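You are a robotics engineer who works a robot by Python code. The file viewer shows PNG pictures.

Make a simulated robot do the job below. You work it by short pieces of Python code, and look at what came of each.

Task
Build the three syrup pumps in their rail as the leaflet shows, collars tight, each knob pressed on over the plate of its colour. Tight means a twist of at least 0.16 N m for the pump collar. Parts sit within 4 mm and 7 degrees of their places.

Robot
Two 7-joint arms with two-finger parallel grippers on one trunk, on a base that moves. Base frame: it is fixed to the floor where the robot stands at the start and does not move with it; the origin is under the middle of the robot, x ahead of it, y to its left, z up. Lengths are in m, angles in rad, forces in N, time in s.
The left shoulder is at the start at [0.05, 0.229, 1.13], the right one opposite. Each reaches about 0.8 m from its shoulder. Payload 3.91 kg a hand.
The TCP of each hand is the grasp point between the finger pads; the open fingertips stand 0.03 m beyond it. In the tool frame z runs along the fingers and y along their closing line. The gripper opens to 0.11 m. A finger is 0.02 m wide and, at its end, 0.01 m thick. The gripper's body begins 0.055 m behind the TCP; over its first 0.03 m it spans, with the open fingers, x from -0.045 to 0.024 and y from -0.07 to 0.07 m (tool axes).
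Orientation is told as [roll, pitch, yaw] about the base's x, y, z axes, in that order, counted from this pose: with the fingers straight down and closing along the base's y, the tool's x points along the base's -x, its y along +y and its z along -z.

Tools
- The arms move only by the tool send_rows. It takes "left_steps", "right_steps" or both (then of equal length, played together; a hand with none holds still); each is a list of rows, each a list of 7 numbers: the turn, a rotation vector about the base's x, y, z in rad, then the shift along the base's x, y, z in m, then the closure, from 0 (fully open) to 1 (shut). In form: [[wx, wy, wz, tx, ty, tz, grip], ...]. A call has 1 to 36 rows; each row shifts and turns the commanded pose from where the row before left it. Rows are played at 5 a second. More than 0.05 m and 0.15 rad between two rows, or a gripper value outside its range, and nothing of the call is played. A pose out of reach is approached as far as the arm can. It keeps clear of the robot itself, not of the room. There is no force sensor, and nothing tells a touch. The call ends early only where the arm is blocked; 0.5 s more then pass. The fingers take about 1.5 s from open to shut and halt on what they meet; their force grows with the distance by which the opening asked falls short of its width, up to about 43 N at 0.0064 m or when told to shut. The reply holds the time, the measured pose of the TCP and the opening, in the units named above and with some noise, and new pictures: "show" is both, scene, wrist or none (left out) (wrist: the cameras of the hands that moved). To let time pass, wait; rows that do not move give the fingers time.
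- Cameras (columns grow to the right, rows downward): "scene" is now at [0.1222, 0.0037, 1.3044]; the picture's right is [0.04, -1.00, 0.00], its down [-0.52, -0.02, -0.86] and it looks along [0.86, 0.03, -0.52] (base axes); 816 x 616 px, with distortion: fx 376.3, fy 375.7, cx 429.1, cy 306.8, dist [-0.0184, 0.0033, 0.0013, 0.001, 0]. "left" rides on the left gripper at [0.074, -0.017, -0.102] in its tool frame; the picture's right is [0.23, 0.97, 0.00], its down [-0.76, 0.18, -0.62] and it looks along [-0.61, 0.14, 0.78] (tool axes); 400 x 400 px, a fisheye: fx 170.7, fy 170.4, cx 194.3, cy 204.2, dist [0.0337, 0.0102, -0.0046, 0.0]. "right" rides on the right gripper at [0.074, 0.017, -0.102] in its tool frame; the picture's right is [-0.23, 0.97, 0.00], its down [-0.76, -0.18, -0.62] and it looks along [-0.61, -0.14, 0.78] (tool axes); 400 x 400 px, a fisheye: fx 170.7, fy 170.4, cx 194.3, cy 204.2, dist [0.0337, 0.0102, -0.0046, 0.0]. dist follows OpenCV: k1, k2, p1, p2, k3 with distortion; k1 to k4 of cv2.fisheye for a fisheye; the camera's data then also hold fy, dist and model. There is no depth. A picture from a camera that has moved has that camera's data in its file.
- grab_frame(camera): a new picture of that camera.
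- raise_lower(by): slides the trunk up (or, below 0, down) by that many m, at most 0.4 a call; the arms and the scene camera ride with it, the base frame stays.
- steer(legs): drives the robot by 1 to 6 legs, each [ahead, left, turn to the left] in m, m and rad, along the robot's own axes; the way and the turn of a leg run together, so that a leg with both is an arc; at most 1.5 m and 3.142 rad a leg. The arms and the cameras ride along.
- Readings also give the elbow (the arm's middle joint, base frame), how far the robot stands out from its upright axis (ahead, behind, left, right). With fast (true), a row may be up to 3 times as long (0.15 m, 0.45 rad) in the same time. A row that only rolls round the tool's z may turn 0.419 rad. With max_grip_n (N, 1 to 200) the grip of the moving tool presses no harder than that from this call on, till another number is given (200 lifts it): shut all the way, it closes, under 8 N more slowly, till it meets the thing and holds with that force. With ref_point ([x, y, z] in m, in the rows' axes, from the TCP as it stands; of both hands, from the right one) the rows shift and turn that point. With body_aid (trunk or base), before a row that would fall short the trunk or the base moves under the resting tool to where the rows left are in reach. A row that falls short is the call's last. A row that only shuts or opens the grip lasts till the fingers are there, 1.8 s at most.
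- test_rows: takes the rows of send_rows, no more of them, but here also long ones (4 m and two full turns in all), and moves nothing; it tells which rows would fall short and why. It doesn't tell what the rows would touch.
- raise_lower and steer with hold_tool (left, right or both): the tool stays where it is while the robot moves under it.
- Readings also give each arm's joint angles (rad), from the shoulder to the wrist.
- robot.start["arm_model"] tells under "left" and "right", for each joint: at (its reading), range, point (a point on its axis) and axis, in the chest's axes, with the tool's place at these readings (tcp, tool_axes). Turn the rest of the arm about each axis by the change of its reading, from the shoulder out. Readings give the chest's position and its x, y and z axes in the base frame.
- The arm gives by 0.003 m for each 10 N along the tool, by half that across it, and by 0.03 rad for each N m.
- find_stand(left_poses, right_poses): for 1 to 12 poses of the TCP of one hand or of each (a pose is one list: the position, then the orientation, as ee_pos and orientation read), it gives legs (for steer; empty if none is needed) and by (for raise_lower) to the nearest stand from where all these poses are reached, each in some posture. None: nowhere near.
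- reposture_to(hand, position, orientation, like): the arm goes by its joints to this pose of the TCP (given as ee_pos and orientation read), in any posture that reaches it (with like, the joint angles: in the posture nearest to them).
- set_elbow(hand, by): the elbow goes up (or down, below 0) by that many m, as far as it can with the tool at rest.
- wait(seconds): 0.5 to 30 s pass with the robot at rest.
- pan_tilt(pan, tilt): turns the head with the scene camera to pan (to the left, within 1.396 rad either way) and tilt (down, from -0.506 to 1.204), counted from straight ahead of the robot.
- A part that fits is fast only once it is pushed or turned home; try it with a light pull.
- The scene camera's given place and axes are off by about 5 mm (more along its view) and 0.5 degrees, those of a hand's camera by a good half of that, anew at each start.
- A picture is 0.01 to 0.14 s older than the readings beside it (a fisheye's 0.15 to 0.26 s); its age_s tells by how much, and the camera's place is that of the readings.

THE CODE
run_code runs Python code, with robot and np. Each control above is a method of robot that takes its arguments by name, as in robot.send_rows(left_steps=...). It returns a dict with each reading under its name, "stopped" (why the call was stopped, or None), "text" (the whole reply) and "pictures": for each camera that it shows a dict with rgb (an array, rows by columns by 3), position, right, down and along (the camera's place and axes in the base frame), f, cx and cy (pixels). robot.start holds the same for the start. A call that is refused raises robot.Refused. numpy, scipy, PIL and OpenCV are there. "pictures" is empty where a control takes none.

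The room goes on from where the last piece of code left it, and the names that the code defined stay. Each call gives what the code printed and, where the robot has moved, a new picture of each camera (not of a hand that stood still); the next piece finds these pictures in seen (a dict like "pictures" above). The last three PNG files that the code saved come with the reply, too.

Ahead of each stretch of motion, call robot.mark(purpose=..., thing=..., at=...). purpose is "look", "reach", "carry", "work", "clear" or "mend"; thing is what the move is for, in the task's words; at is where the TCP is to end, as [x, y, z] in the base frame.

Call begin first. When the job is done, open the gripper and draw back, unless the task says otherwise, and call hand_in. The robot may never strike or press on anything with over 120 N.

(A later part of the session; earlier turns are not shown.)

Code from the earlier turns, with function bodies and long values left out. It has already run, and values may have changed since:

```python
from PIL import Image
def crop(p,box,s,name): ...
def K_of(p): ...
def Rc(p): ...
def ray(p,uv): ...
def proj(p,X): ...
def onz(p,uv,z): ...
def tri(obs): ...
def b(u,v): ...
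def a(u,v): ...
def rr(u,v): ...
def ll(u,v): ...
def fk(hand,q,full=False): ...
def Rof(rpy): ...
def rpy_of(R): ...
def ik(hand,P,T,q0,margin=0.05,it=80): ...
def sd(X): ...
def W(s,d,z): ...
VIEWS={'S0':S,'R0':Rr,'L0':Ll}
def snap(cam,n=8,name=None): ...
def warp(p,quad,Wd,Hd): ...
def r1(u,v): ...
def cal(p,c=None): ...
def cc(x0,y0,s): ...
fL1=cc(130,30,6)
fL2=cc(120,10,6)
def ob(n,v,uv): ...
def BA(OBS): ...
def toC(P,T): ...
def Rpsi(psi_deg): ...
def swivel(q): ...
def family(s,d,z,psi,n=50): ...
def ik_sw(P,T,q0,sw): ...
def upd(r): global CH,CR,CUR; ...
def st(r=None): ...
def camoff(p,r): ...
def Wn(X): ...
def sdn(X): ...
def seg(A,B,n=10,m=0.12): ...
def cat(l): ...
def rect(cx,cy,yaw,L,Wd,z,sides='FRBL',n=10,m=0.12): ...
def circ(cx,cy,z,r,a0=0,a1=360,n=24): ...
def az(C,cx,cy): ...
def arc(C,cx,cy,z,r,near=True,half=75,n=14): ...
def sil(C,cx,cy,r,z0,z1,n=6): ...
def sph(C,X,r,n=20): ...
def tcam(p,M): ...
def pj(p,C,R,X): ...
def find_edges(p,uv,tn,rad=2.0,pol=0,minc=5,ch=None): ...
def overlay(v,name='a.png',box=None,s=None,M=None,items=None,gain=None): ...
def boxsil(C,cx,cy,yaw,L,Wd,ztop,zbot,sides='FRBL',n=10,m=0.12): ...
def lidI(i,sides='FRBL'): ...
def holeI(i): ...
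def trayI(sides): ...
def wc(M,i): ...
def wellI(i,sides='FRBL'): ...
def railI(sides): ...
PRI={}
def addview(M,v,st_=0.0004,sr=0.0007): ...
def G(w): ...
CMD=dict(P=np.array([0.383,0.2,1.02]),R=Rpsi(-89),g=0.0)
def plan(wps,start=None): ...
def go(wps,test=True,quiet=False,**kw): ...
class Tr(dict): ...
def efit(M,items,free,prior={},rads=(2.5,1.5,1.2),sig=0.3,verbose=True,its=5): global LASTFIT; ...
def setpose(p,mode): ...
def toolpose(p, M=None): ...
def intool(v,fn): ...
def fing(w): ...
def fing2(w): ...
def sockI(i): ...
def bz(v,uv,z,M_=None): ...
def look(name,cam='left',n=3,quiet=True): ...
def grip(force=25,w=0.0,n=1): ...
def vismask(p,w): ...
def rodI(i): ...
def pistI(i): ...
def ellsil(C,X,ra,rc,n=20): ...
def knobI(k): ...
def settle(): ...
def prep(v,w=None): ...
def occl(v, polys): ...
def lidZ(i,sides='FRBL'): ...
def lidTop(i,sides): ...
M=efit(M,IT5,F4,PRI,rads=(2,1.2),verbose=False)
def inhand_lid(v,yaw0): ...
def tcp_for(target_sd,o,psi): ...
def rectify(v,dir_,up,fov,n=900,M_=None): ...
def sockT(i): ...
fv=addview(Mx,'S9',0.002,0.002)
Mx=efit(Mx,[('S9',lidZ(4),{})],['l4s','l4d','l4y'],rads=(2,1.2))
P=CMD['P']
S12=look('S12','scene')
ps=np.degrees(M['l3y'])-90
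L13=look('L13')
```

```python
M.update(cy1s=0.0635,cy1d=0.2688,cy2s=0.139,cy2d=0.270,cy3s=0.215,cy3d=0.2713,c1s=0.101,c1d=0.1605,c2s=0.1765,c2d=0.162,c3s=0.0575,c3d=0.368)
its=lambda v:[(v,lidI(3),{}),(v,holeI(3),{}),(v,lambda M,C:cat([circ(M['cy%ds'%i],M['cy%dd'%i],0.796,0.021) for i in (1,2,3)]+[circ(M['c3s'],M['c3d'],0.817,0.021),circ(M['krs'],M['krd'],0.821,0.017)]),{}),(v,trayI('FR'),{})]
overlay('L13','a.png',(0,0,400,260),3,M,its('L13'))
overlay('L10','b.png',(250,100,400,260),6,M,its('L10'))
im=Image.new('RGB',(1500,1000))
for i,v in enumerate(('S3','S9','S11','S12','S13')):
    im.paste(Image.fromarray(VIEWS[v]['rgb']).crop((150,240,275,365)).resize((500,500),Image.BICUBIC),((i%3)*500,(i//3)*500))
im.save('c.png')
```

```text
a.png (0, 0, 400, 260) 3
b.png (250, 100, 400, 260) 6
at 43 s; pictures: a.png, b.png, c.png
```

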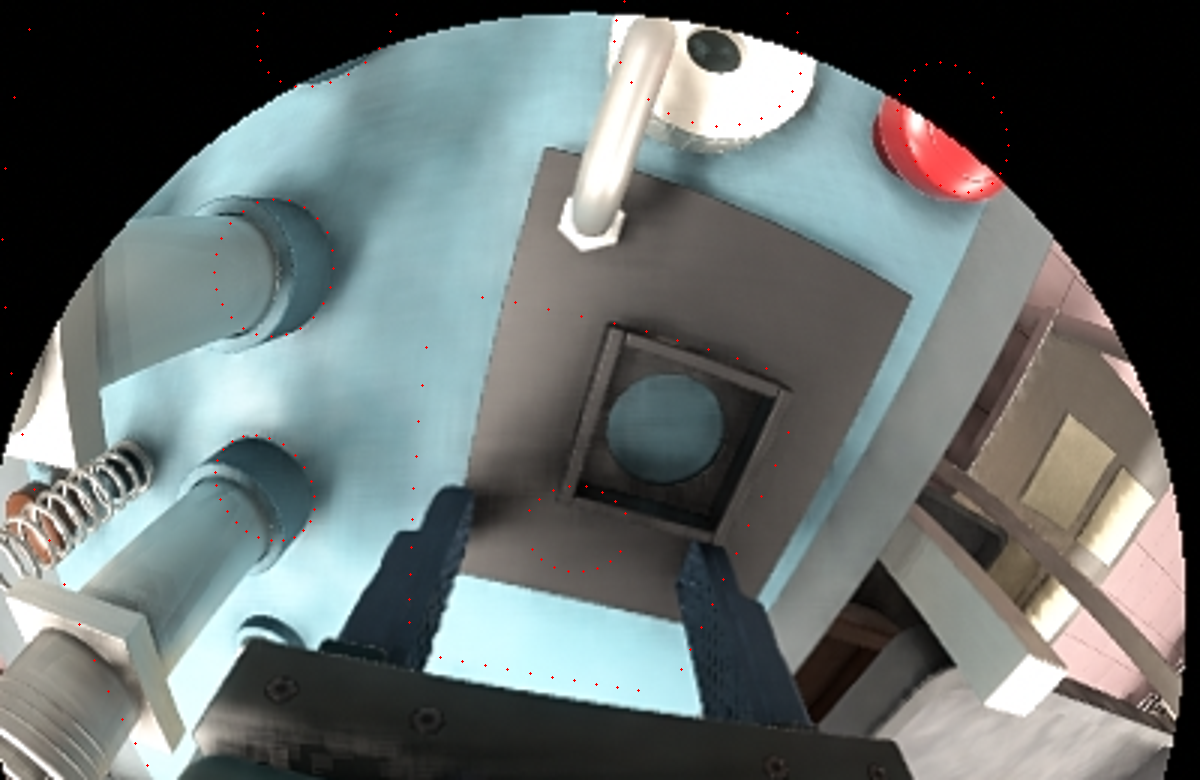

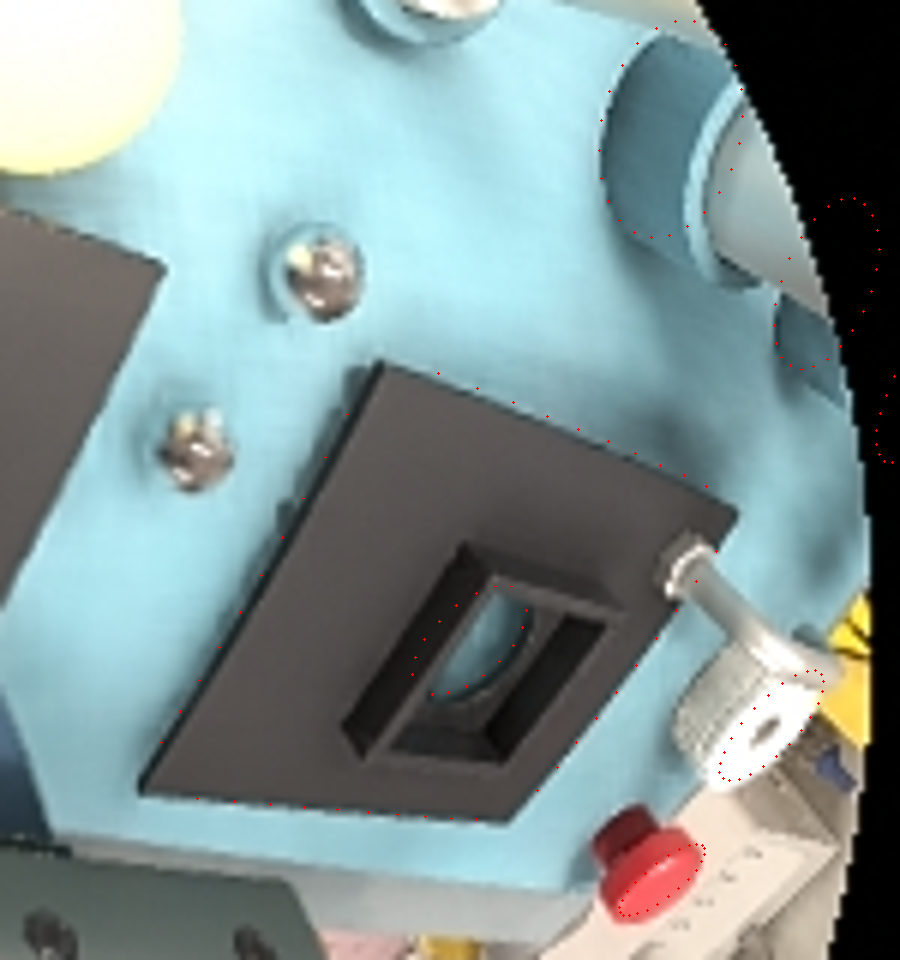

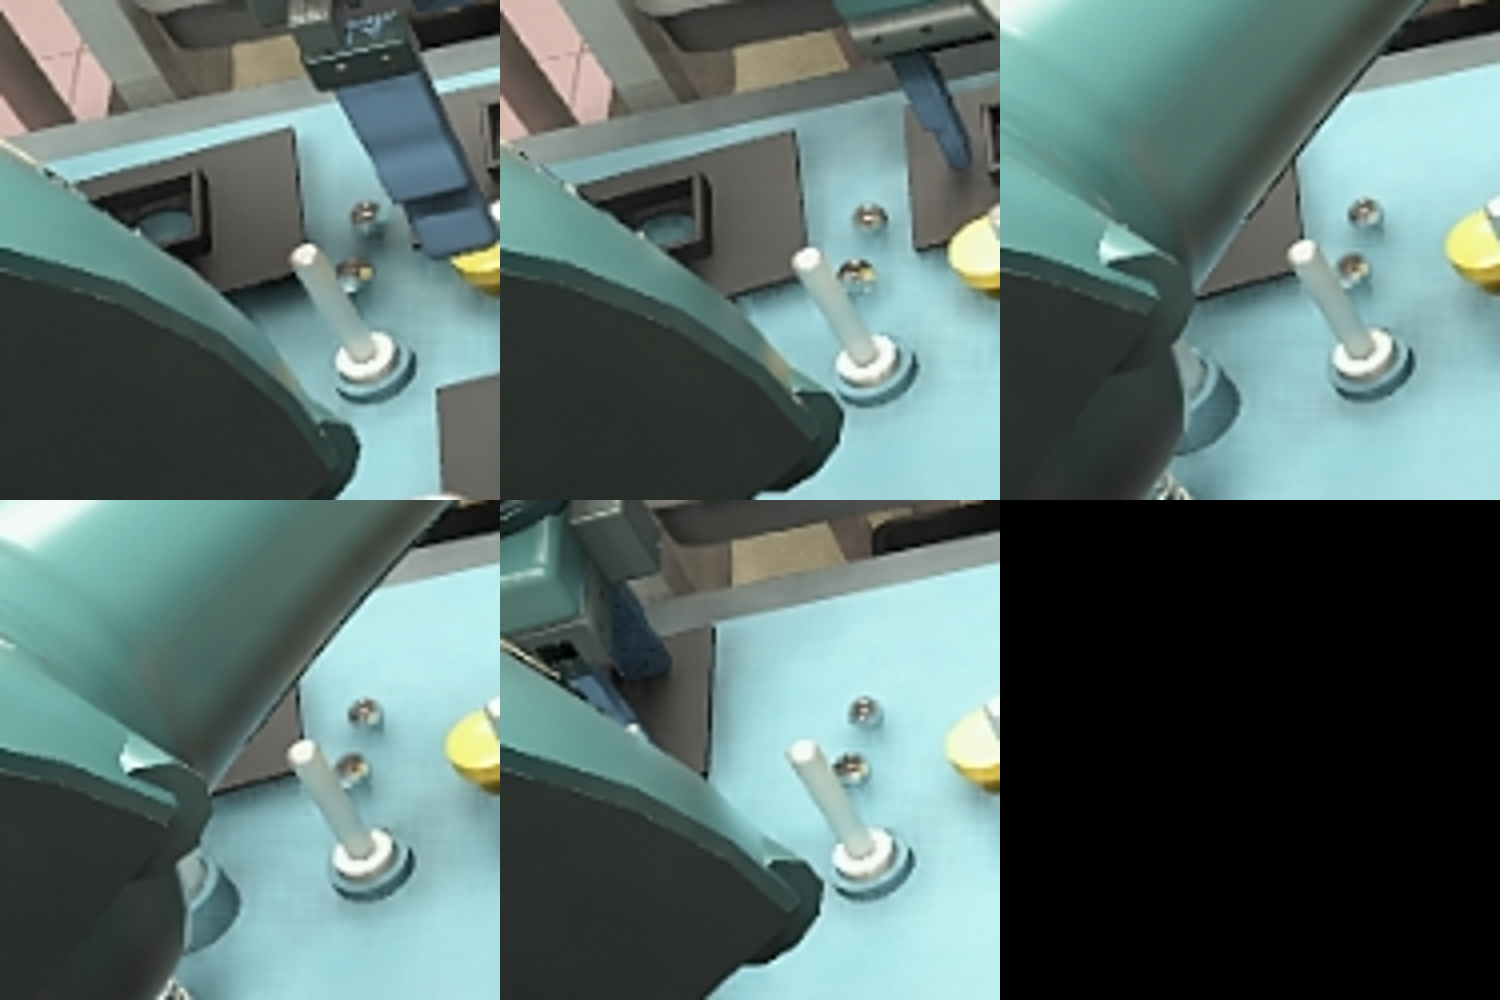

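```python
f13=cc(20,0,4)
for uv in ((646,197),(1137,397),(807,572)): print(bz('L13',f13(*uv),0.8065))
c_=bz('L13',f13(807,572),0.8055)
M['l3s'],M['l3d']=c_[:2]; M['l3y']=0.06
M=efit(M,[('L13',lidI(3),{}),('L13',holeI(3),{})],['l3s','l3d','l3y'],rads=(5,3,1.5)); overlay('L13','a.png')
print(bz('L13',f13(872,68),0.817),bz('L2',fL2(1054,514),0.817),bz('L1',fL1(992,534),0.817))
rows,poses=plan([dict(P=(0.709,0.128,1.005),b=0.03),dict(P=(0.45,0.19,1.01),b=0.1),dict(P=(0.195,0.3821,0.995),psi=-84.8,b=0.035),dict(P=(0.195,0.3821,0.8395),v=0.03)],start=dict(P=np.array([0.7091,0.1279,0.9443]),R=Rpsi(-89.1),g=G(.066)))
q=np.array([1.29,0.57,-1.28,1.62,1.34,-1.71,0.31])
for P_,R_,g_ in poses:
    q,e=ik('left',*toC(Wn(P_),R_),q); print(P_.round(3),q.round(2),round(swivel(q)[0]))
```

```text
[0.0936 0.3412 0.8065]
[0.0891 0.4457 0.8065]
[0.1545 0.3951 0.8065]
l3s=0.1550(0.1) l3d=0.3959(0.1) l3y=0.0481(2.4)
cost 24.9 med px {'L13': (0.3, 49)}
a.png (142, 42, 306, 218) 6
[0.0593 0.3694 0.817 ] [0.0594 0.3682 0.817 ] [0.0589 0.3687 0.817 ]
[0.709 0.128 0.944] [ 1.29  0.58 -1.28  1.62  1.34 -1.71  0.31] 105
[0.709 0.128 0.96 ] [ 1.31  0.58 -1.27  1.63  1.36 -1.74  0.31] 105
[0.707 0.128 0.988] [ 1.36  0.58 -1.24  1.63  1.4  -1.79  0.32] 106
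[0.684 0.134 1.005] [ 1.37  0.65 -1.21  1.71  1.44 -1.82  0.33] 106
[0.645 0.143 1.006] [ 1.35  0.77 -1.19  1.83  1.47 -1.83  0.33] 105
[0.606 0.153 1.007] [ 1.32  0.91 -1.16  1.94  1.5  -1.82  0.31] 104
[0.566 0.162 1.008] [ 1.3   1.04 -1.14  2.03  1.53 -1.8   0.27] 103
[0.527 0.172 1.008] [ 1.27  1.19 -1.11  2.11  1.56 -1.78  0.2 ] 101
[0.489 0.185 1.009] [ 1.24  1.34 -1.09  2.15  1.59 -1.74  0.11] 98
[0.452 0.2   1.008] [ 1.22  1.48 -1.09  2.16  1.62 -1.7   0.  ] 95
[0.417 0.219 1.007] [ 1.19  1.61 -1.1   2.15  1.64 -1.65 -0.13] 92
[0.383 0.241 1.006] [ 1.18  1.71 -1.12  2.1   1.65 -1.6  -0.26] 89
[0.351 0.265 1.004] [ 1.17  1.78 -1.14  2.02  1.66 -1.57 -0.4 ] 87
[0.318 0.289 1.002] [ 1.16  1.83 -1.17  1.93  1.67 -1.54 -0.53] 85
[0.286 0.314 1.   ] [ 1.16  1.86 -1.19  1.82  1.68 -1.52 -0.66] 84
[0.254 0.338 0.998] [ 1.15  1.87 -1.21  1.7   1.69 -1.51 -0.79] 83
[0.221 0.362 0.997] [ 1.15  1.86 -1.23  1.55  1.69 -1.51 -0.91] 83
[0.201 0.378 0.985] [ 1.14  1.85 -1.26  1.45  1.7  -1.48 -0.99] 81
[0.195 0.382 0.963] [ 1.13  1.83 -1.32  1.42  1.71 -1.41 -1.02] 78
[0.195 0.382 0.934] [ 1.11  1.81 -1.39  1.41  1.72 -1.32 -1.02] 74
[0.195 0.382 0.905] [ 1.09  1.79 -1.46  1.39  1.74 -1.23 -1.03] 70
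[0.195 0.382 0.876] [ 1.06  1.75 -1.52  1.36  1.76 -1.15 -1.04] 66
[0.195 0.382 0.851] [ 1.04  1.71 -1.58  1.33  1.79 -1.08 -1.05] 63
[0.195 0.382 0.84 ] [ 1.03  1.7  -1.6   1.31  1.8  -1.04 -1.06] 61
at 43 s; pictures: a.png
```

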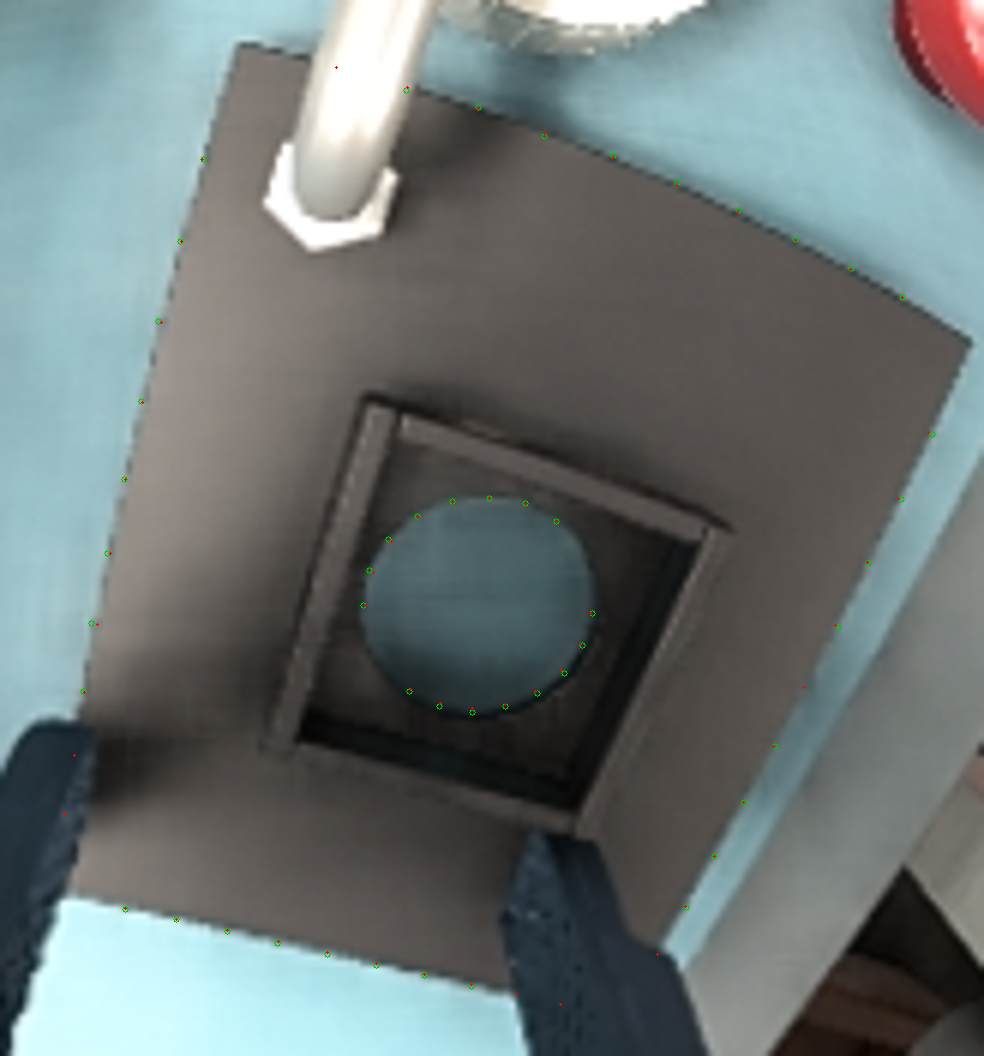

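```python
robot.mark(purpose='mend',thing='third pump lid',at=W(M['l3s'],M['l3d'],0.8395).tolist())
ps=np.degrees(M['l3y'])-90; t=np.array([M['l3s']+0.0006,M['l3d']-0.0008])
r=go([dict(P=(0.195,0.383,0.866),v=0.02,b=0.01),dict(P=(t[0],t[1],0.866),psi=ps,v=0.02,b=0.01),dict(P=(t[0],t[1],0.8392),v=0.015)])
settle(); st(); L14=look('L14'); prep('L14')
o_,y_=inhand_lid('L14',np.pi/2); overlay('L14','a.png')
```

```text
rows 6 cmd [0.1556 0.3951 0.8392] err mm [ 0.  -0.7  1.2]
t 44.8 stop None tcp [0.1557 0.3944 0.8404] rp [0.001 0.   ] psi -87.37 w 0.0664 q [ 1.01  1.69 -1.62  1.18  1.9  -1.04 -1.26] elb [0.1  0.14 1.18] chest [ 0.1914 -0.1604  1.1674]
t 45.3 stop None tcp [0.1558 0.3944 0.8406] rp [0.001 0.002] psi -87.37 w 0.0664 q [ 1.01  1.69 -1.62  1.18  1.9  -1.04 -1.26] elb [0.1  0.14 1.18] chest [ 0.1914 -0.1604  1.1674]
L14 given-read mm [ 0.7 -0.1  0.1] mrad [-2.6 -3.6 -3.1]
l5s=0.1553(0.1) l5d=0.3946(0.1) l5z=0.8072(0.2) l5y=0.0412(3.1)
cost 9.0 med px {'L14': (0.15, 35)}
in tool mm [ 0.4  0.2 33.4] yaw deg -0.27
a.png (126, 87, 274, 239) 7
at 45 s; pictures: scene, left, a.png
```

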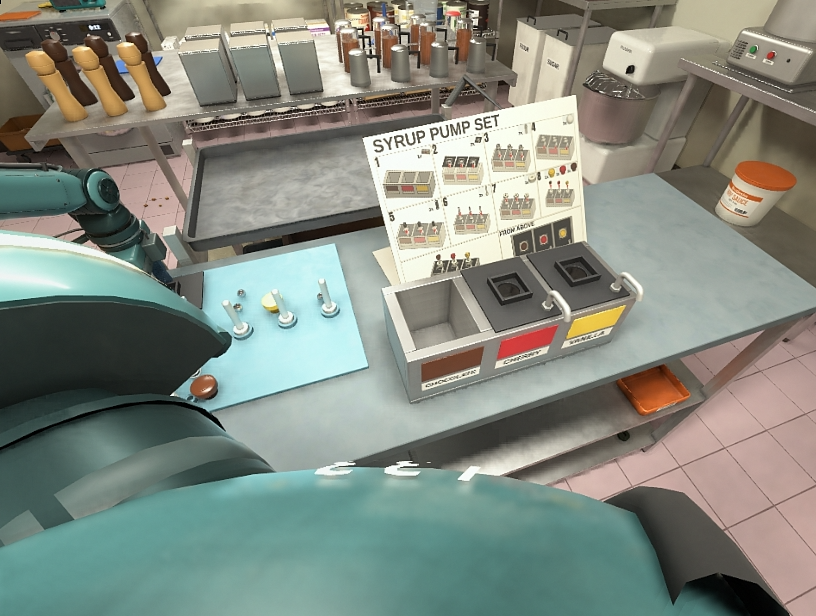

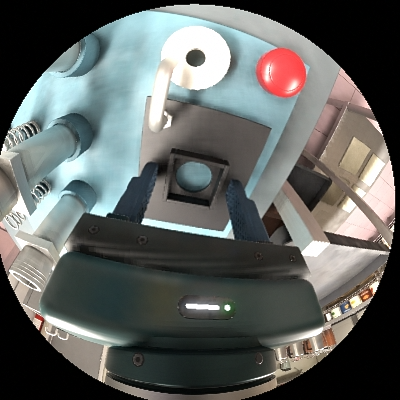

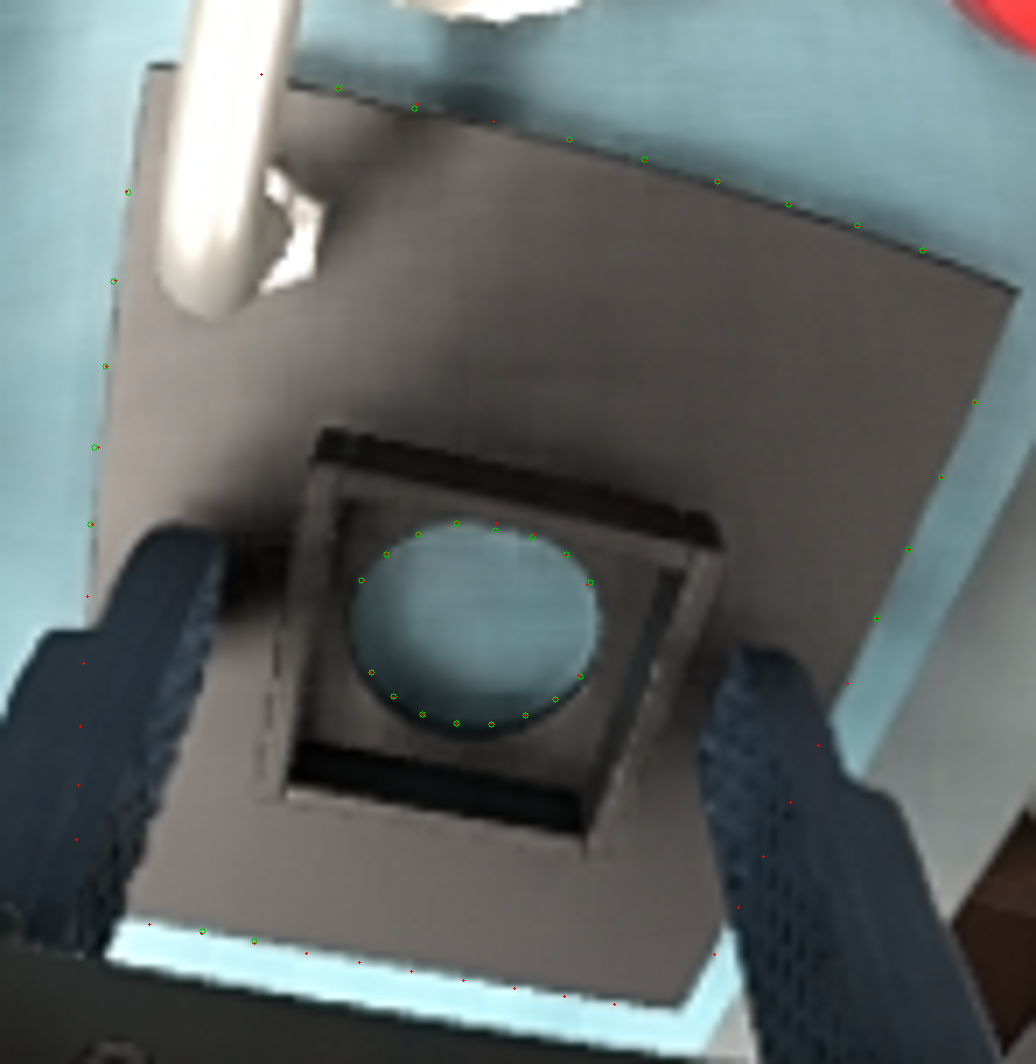

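```python
r=grip(25); L15=look('L15'); prep('L15'); o3,y3=inhand_lid('L15',np.pi/2)
assert 0.047<r['left_width']<0.052
w1=wc(M,1); ps=np.degrees(M['ry']); t=tcp_for(w1,o3,ps); print(t)
robot.mark(purpose='carry',thing='third pump lid',at=W(t[0],t[1],0.9455).tolist())
r=go([dict(P=(0.156,0.3951,1.0),b=0.03),dict(P=(0.42,0.19,1.005),psi=-25,b=0.09),dict(P=(t[0],t[1],0.995),psi=ps,b=0.02),dict(P=(t[0],t[1],0.963),v=0.02)])
settle(); st(); L16=look('L16'); S16=look('S16','scene'); prep('L16'); inhand_lid('L16',np.pi/2)
crop(L16,(20,40,340,250),4,'a.png'); crop(S16,(360,200,600,410),5,'b.png')
```

```text
t 46.6 stop None tcp [0.1557 0.3944 0.8407] rp [0.001 0.   ] psi -87.37 w 0.0495 q [ 1.01  1.69 -1.62  1.18  1.9  -1.04 -1.26] elb [0.1  0.14 1.18] chest [ 0.1914 -0.1604  1.1674]
L15 given-read mm [ 0.4 -0.2  0.1] mrad [-2.5 -1.9 -3.1]
l5s=0.1553(0.1) l5d=0.3943(0.1) l5z=0.8071(0.2) l5y=0.0442(3.0)
cost 10.6 med px {'L15': (0.15, 37)}
in tool mm [ 0.3 -0.1 33.6] yaw deg -0.1
[0.5924 0.1265]
rows 20 cmd [0.5924 0.1265 0.963 ] err mm [ 0.2 -0.8 -1. ]
t 51.0 stop None tcp [0.5926 0.1257 0.962 ] rp [0.002 0.001] psi 0.81 w 0.0494 q [ 1.24  0.93 -1.23  2.05  1.43 -1.72  1.95] elb [0.31 0.22 1.11] chest [ 0.1921 -0.1607  1.1701]
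t 51.5 stop None tcp [0.5925 0.1257 0.9622] rp [0.002 0.001] psi 0.69 w 0.0494 q [ 1.24  0.93 -1.23  2.05  1.43 -1.72  1.95] elb [0.31 0.22 1.11] chest [ 0.1921 -0.1608  1.1701]
L16 given-read mm [-0.4  0.2 -1.1] mrad [-2.  -1.2 -1.5]
l5s=0.5925(0.1) l5d=0.1256(0.1) l5z=0.9283(0.2) l5y=1.5744(2.9)
cost 11.4 med px {'L16': (0.17, 37)}
in tool mm [ 0.1 -0.  33.9] yaw deg -0.49
at 52 s; pictures: scene, left, a.png, b.png
```

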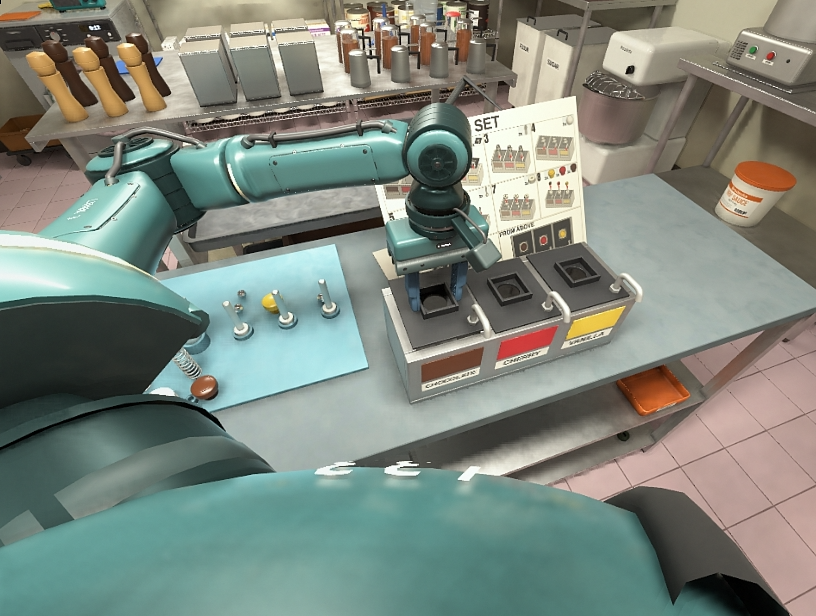

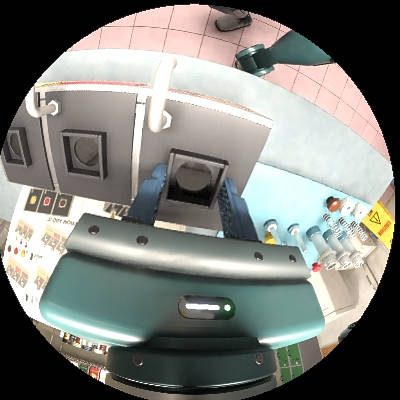

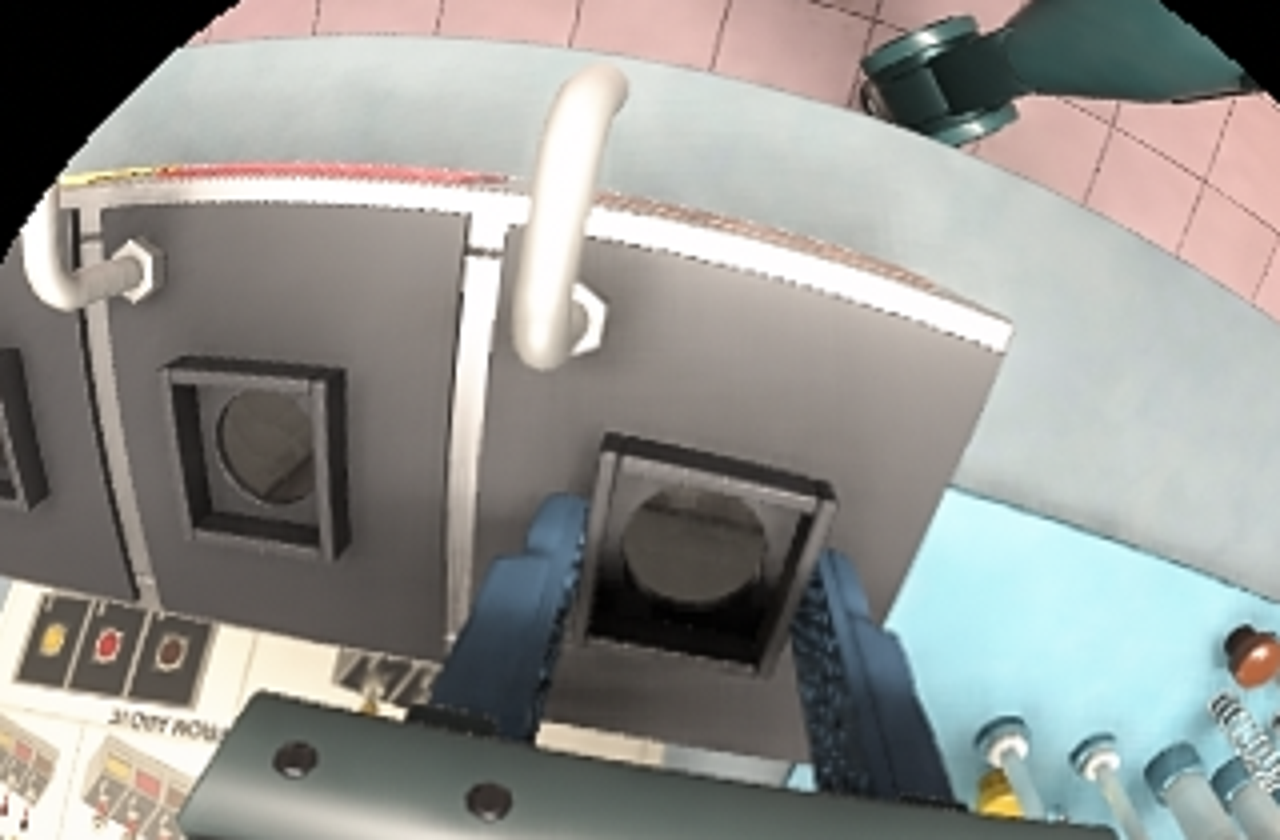

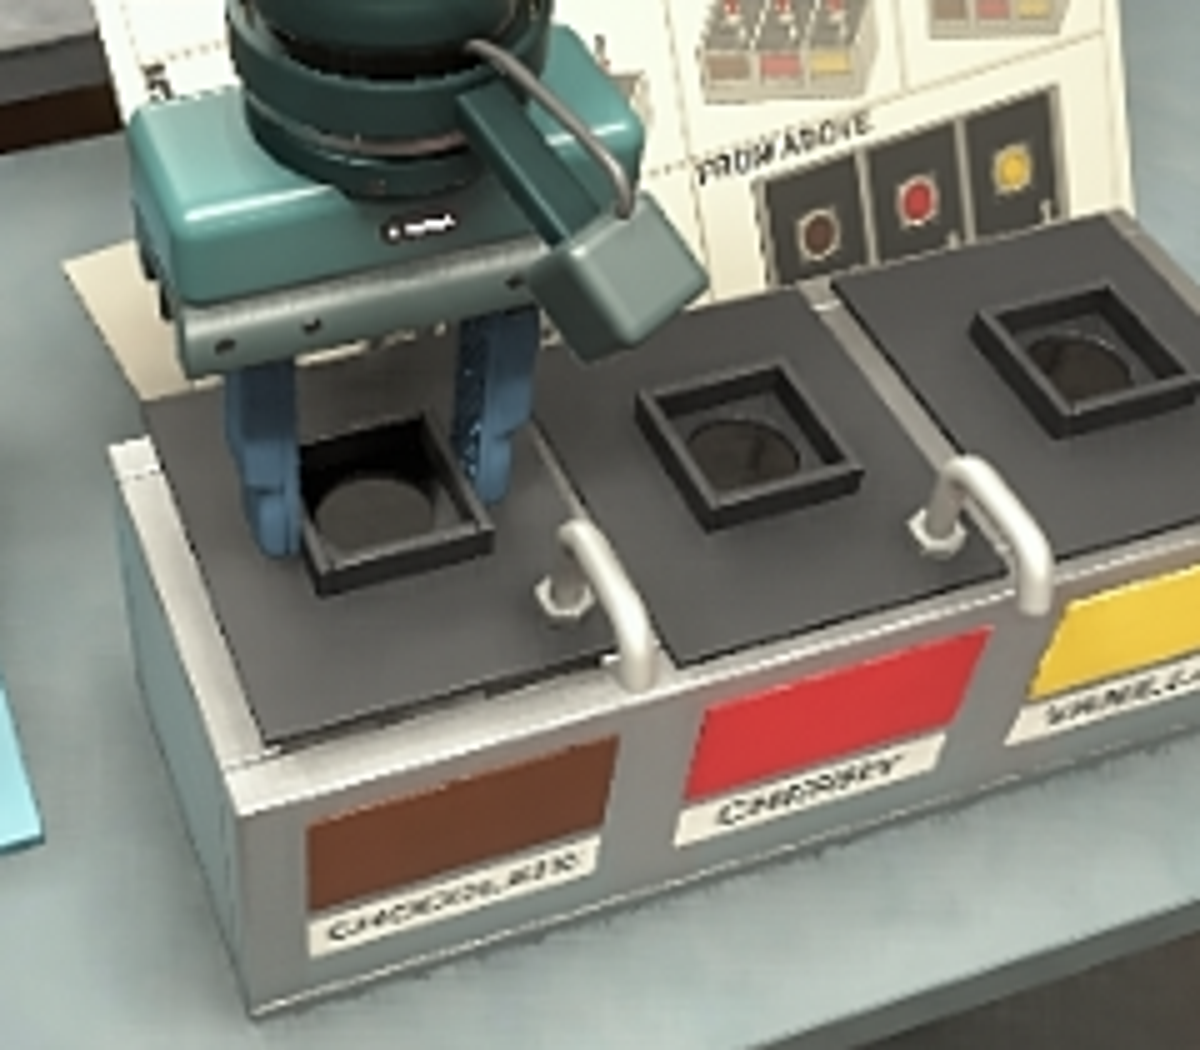

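```python
# A,B,C = lids in wells 1,2,3
M.update(l11s=0.5925,l11d=0.1262,l11y=np.pi/2+.016,l11z=0.912,l12s=0.7083,l12d=0.1283,l12y=np.pi/2+.018,l12z=0.912,l13s=0.8238,l13d=0.1311,l13y=np.pi/2+.018,l13z=0.912)
Mx=efit(M,[('L16',lidZ(12),{})],['l12s','l12d','l12y','l12z'],{'l12z':0.001},rads=(2.5,1.2))
assert abs(Mx['l12s']-0.7083)<0.0015 and abs(Mx['l12d']-0.1283)<0.0015
P=CMD['P']
r=go([dict(P=(P[0],P[1]+0.0004,0.9447),psi=1.3,v=0.006)])
settle(); st(); L17=look('L17'); S17=look('S17','scene'); prep('L17')
o_,y_=inhand_lid('L17',np.pi/2)
crop(S17,(360,200,660,410),4,'b.png')
```

```text
l12s=0.7086(0.1) l12d=0.1276(0.1) l12y=1.5886(2.5) l12z=0.9121(0.2)
cost 8.2 med px {'L16': (0.13, 37)}
rows 4 cmd [0.5924 0.1269 0.9447] err mm [ 0.3 -0.1  2.2]
t 52.7 stop None tcp [0.5927 0.1268 0.9469] rp [ 0.004 -0.002] psi 1.21 w 0.0494 q [ 1.2   0.94 -1.25  2.04  1.39 -1.69  1.95] elb [0.31 0.21 1.1 ] chest [ 0.1919 -0.1607  1.1701]
t 53.2 stop None tcp [0.5928 0.1267 0.9469] rp [ 0.002 -0.002] psi 1.21 w 0.0494 q [ 1.2   0.94 -1.25  2.04  1.39 -1.69  1.95] elb [0.31 0.21 1.1 ] chest [ 0.1919 -0.1607  1.1701]
L17 given-read mm [-1.3  1.   0.3] mrad [ 0.4  1.4 -2. ]
l5s=0.5927(0.1) l5d=0.1267(0.1) l5z=0.9129(0.2) l5y=1.5865(2.9)
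cost 13.8 med px {'L17': (0.18, 38)}
in tool mm [ 0. -0. 34.] yaw deg -0.31
at 53 s; pictures: scene, left, b.png
```

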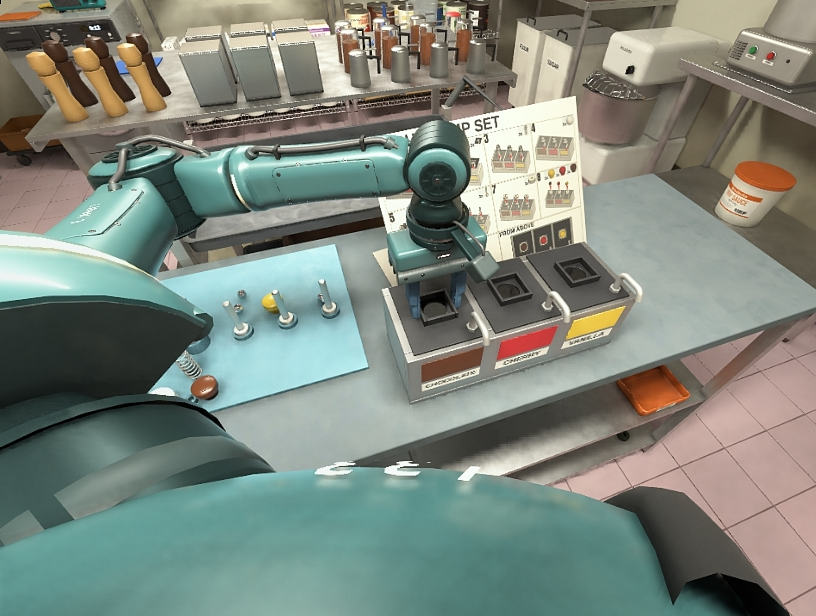

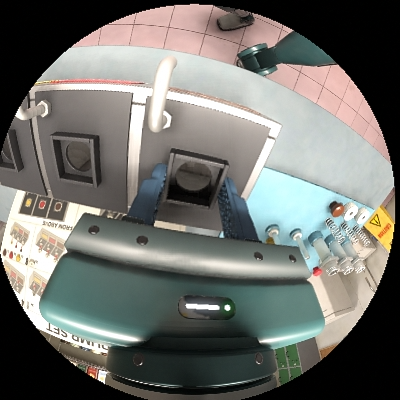

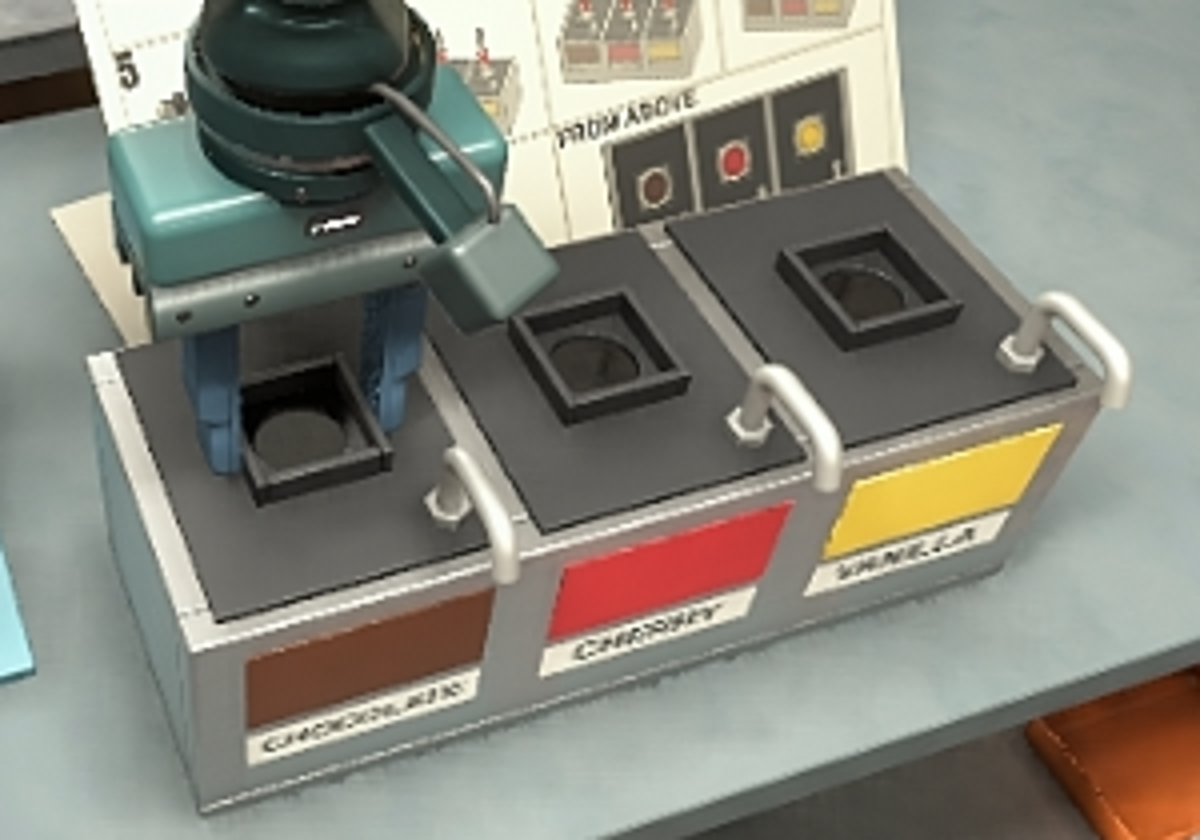

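```python
M.update(l11s=0.5927,l11d=0.1267,l11y=1.588,l11z=0.9125)
Image.fromarray(rectify('L14',(0.35,-1,-0.65),(0,0,1),95,1000)).save('a.png')
M.update(cz=0.9165,cro=0.017,cri=0.0135,fl=0.041,flz=0.891,flt=0.006,ctr=0.0155,cy1y=0.02,cy2y=0.02,cy3y=0.02)
def cylTop(i,k='cro'): return lambda M,C: circ(M['cy%ds'%i],M['cy%dd'%i],M['cz'],M[k],0,360,20)
def cylTopFar(i): return lambda M,C: arc(C,M['cy%ds'%i],M['cy%dd'%i],M['cz'],M['cro'],False,80,10)
def cylInNear(i): return lambda M,C: arc(C,M['cy%ds'%i],M['cy%dd'%i],M['cz'],M['cri'],True,80,10)
def flI(i,sides='FRBL'): return lambda M,C: boxsil(C,M['cy%ds'%i],M['cy%dd'%i],M['cy%dy'%i],M['fl'],M['fl'],M['flz'],M['flz']-M['flt'],sides,6,0.12)
def tubeI(i): return lambda M,C: sil(C,M['cy%ds'%i],M['cy%dd'%i],M['ctr'],0.822,0.86,6)
its=lambda v,ii:[(v,f(i),{}) for i in ii for f in (cylTop,lambda i:cylTop(i,'cri'),flI,tubeI)]
overlay('L3','b.png',(230,10,330,90),11,M,its('L3',(3,)))
overlay('S0','c.png',(250,305,385,395),9,M,its('S0',(1,2,3)))
```

```text
b.png (230, 10, 330, 90) 11
c.png (250, 305, 385, 395) 9
at 53 s; pictures: a.png, b.png, c.png
```

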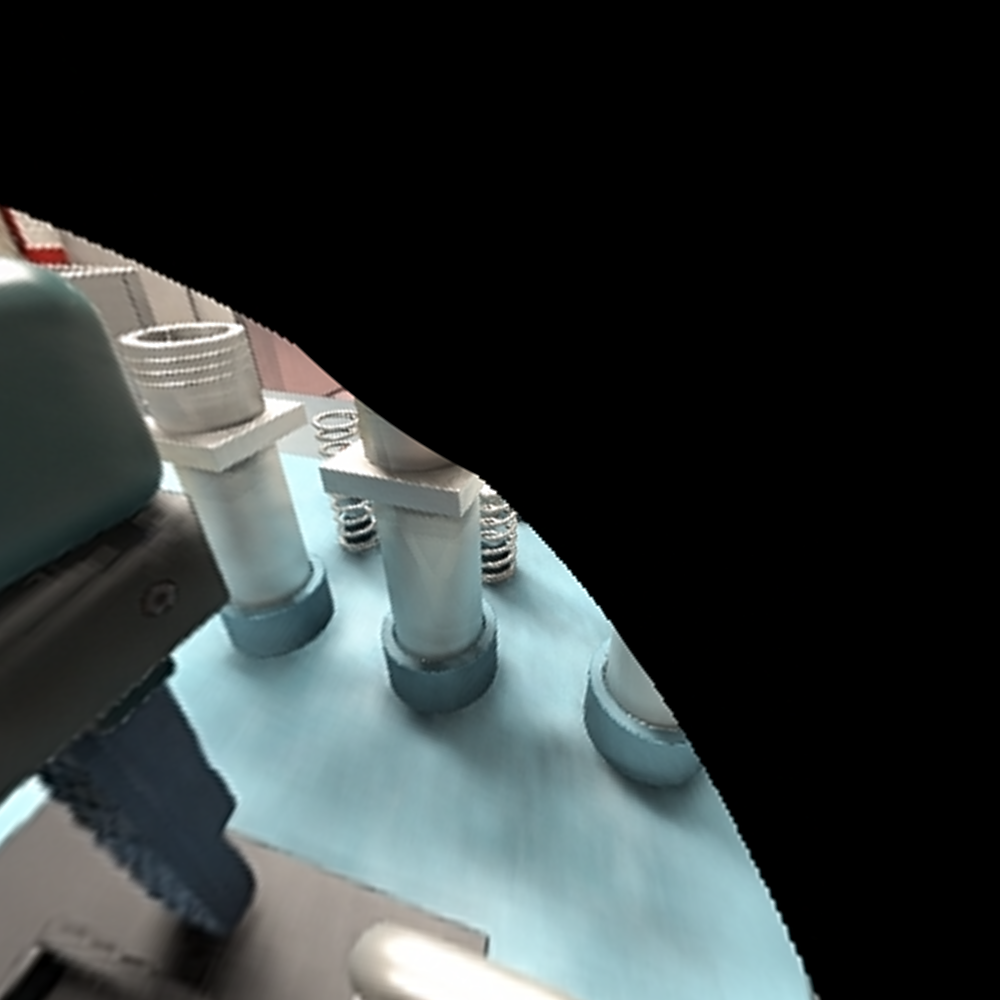

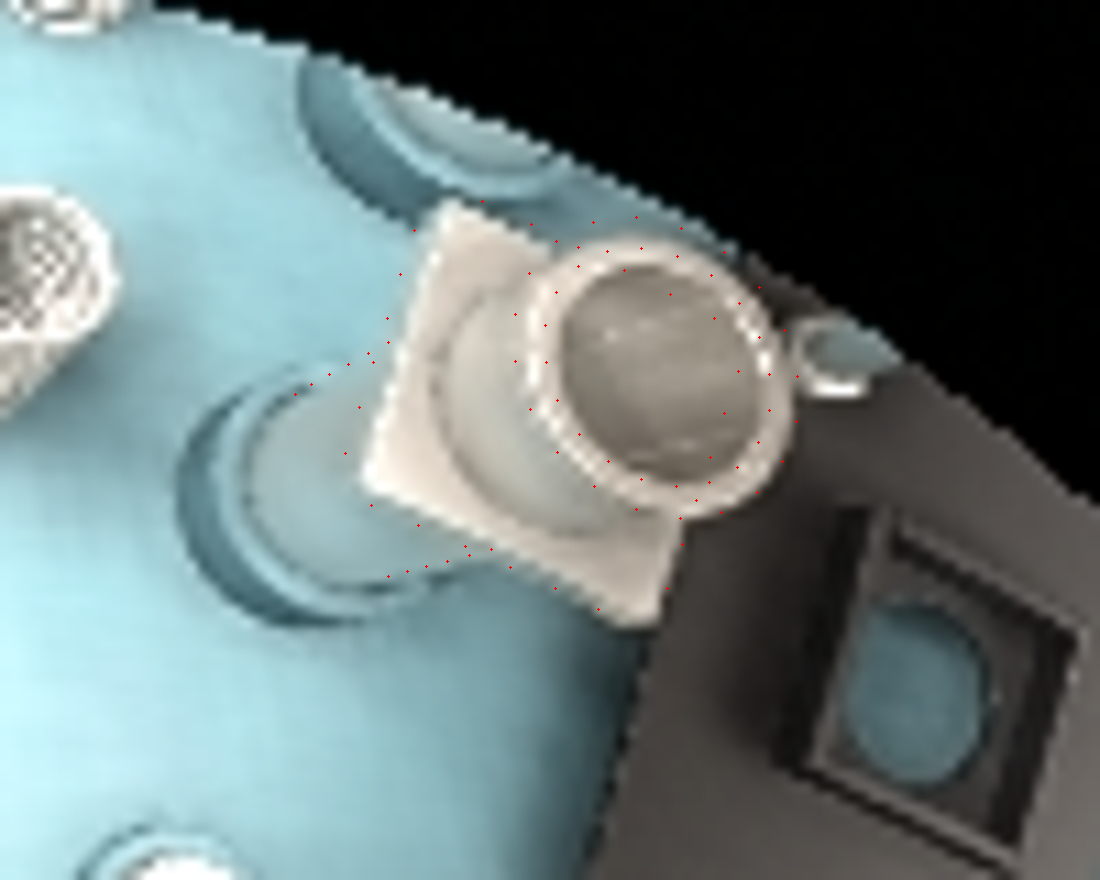

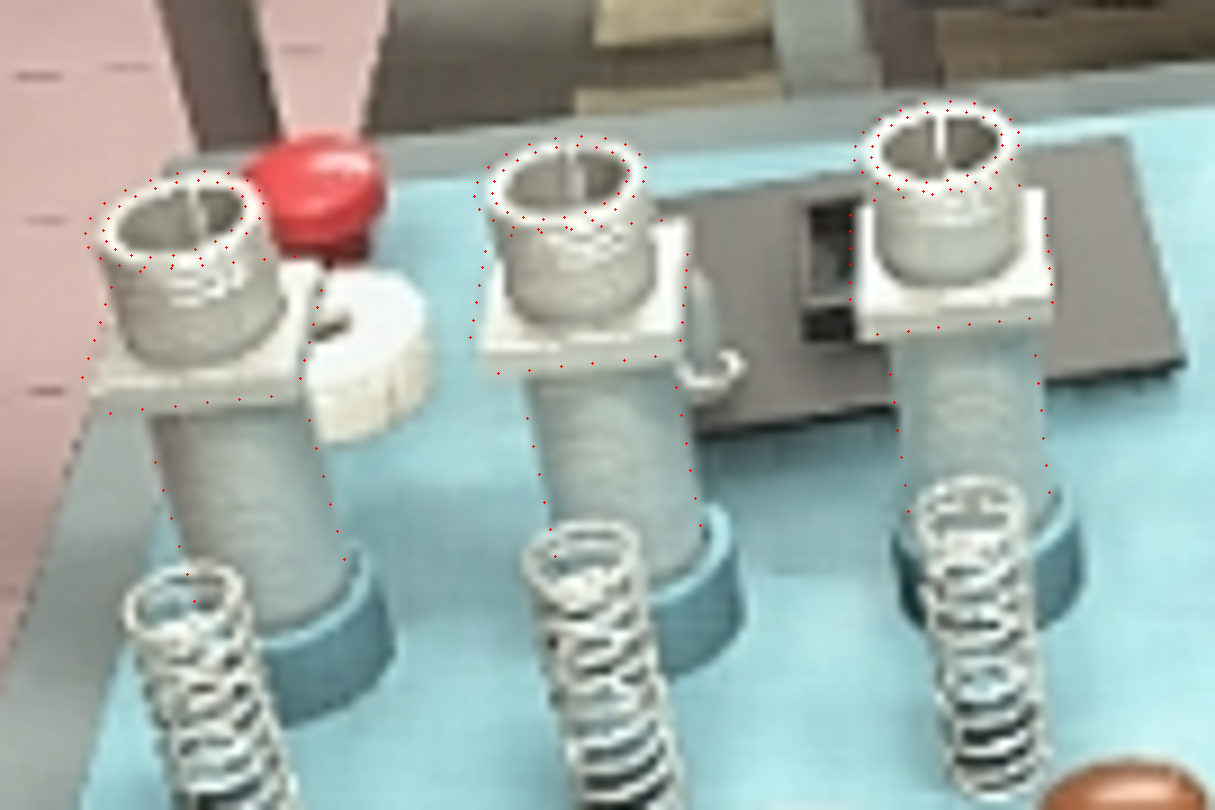

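```python
M.update(cro=0.016,cri=0.0125,fl=0.039,cy3s=0.216,cy2s=0.1402,cy1s=0.0645)
def flC(i):
    # flange outline, without the stretch behind the neck
    def f(M,C):
        X,T=flI(i)(M,C); return X,T
    return f
def neckmask(v,i,Mm=None):
    Mm=M if Mm is None else Mm
    return occl(v,[np.r_[circ(Mm['cy%ds'%i],Mm['cy%dd'%i],Mm['cz'],Mm['cro'])[0],circ(Mm['cy%ds'%i],Mm['cy%dd'%i],Mm['flz'],Mm['cro'])[0]]])
def cyl_items(v,i,tube=True):
    l=[(v,cylTopFar(i),{}),(v,cylTop(i,'cri'),{}),(v,flI(i),{'mask':neckmask(v,i)})]
    return l+([(v,tubeI(i),{})] if tube else [])
IC=cyl_items('L3',3,False)+sum([cyl_items(v,i,v=='S0') for v in ('L1','L2','S0') for i in (1,2,3)],[])
IC+=[('L14',tubeI(2),{}),('L14',tubeI(3),{}),('L14',flI(3,'BL'),{}),('L14',flI(2,'B'),{}),('L14',cylTopFar(3),{}),('L14',lambda M,C:sil(C,M['cy3s'],M['cy3d'],M['cro'],0.895,0.912,5),{})]
FC=['cy%d%s'%(i,k) for i in (1,2,3) for k in 'sdy']+['cz','cro','cri','fl','flz','flt','ctr']
M=efit(M,IC,FC,{'flt':(0.006,0.001)},rads=(2.5,1.5,1.2))
overlay('L3','a.png',(230,10,330,90),11); overlay('L14','b.png',(0,100,110,300),5)
```

```text
cy1s=0.0641(0.1) cy1d=0.2690(0.1) cy1y=0.1129(20.0) cy2s=0.1396(0.1) cy2d=0.2701(0.1) cy2y=-0.0075(12.5) cy3s=0.2154(0.1) cy3d=0.2716(0.1) cy3y=0.0118(11.4) cz=0.9161(0.1) cro=0.0163(0.1) cri=0.0119(0.1) fl=0.0371(0.3) flz=0.8908(0.7) flt=0.0085(0.7) ctr=0.0159(0.1)
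cost 144.7 med px {'L3': (0.44, 43), 'L1': (0.14, 107), 'L2': (0.13, 103), 'S0': (0.21, 157), 'L14': (0.31, 31)}
a.png (230, 10, 330, 90) 11
b.png (0, 100, 110, 300) 5
at 53 s; pictures: a.png, b.png
```

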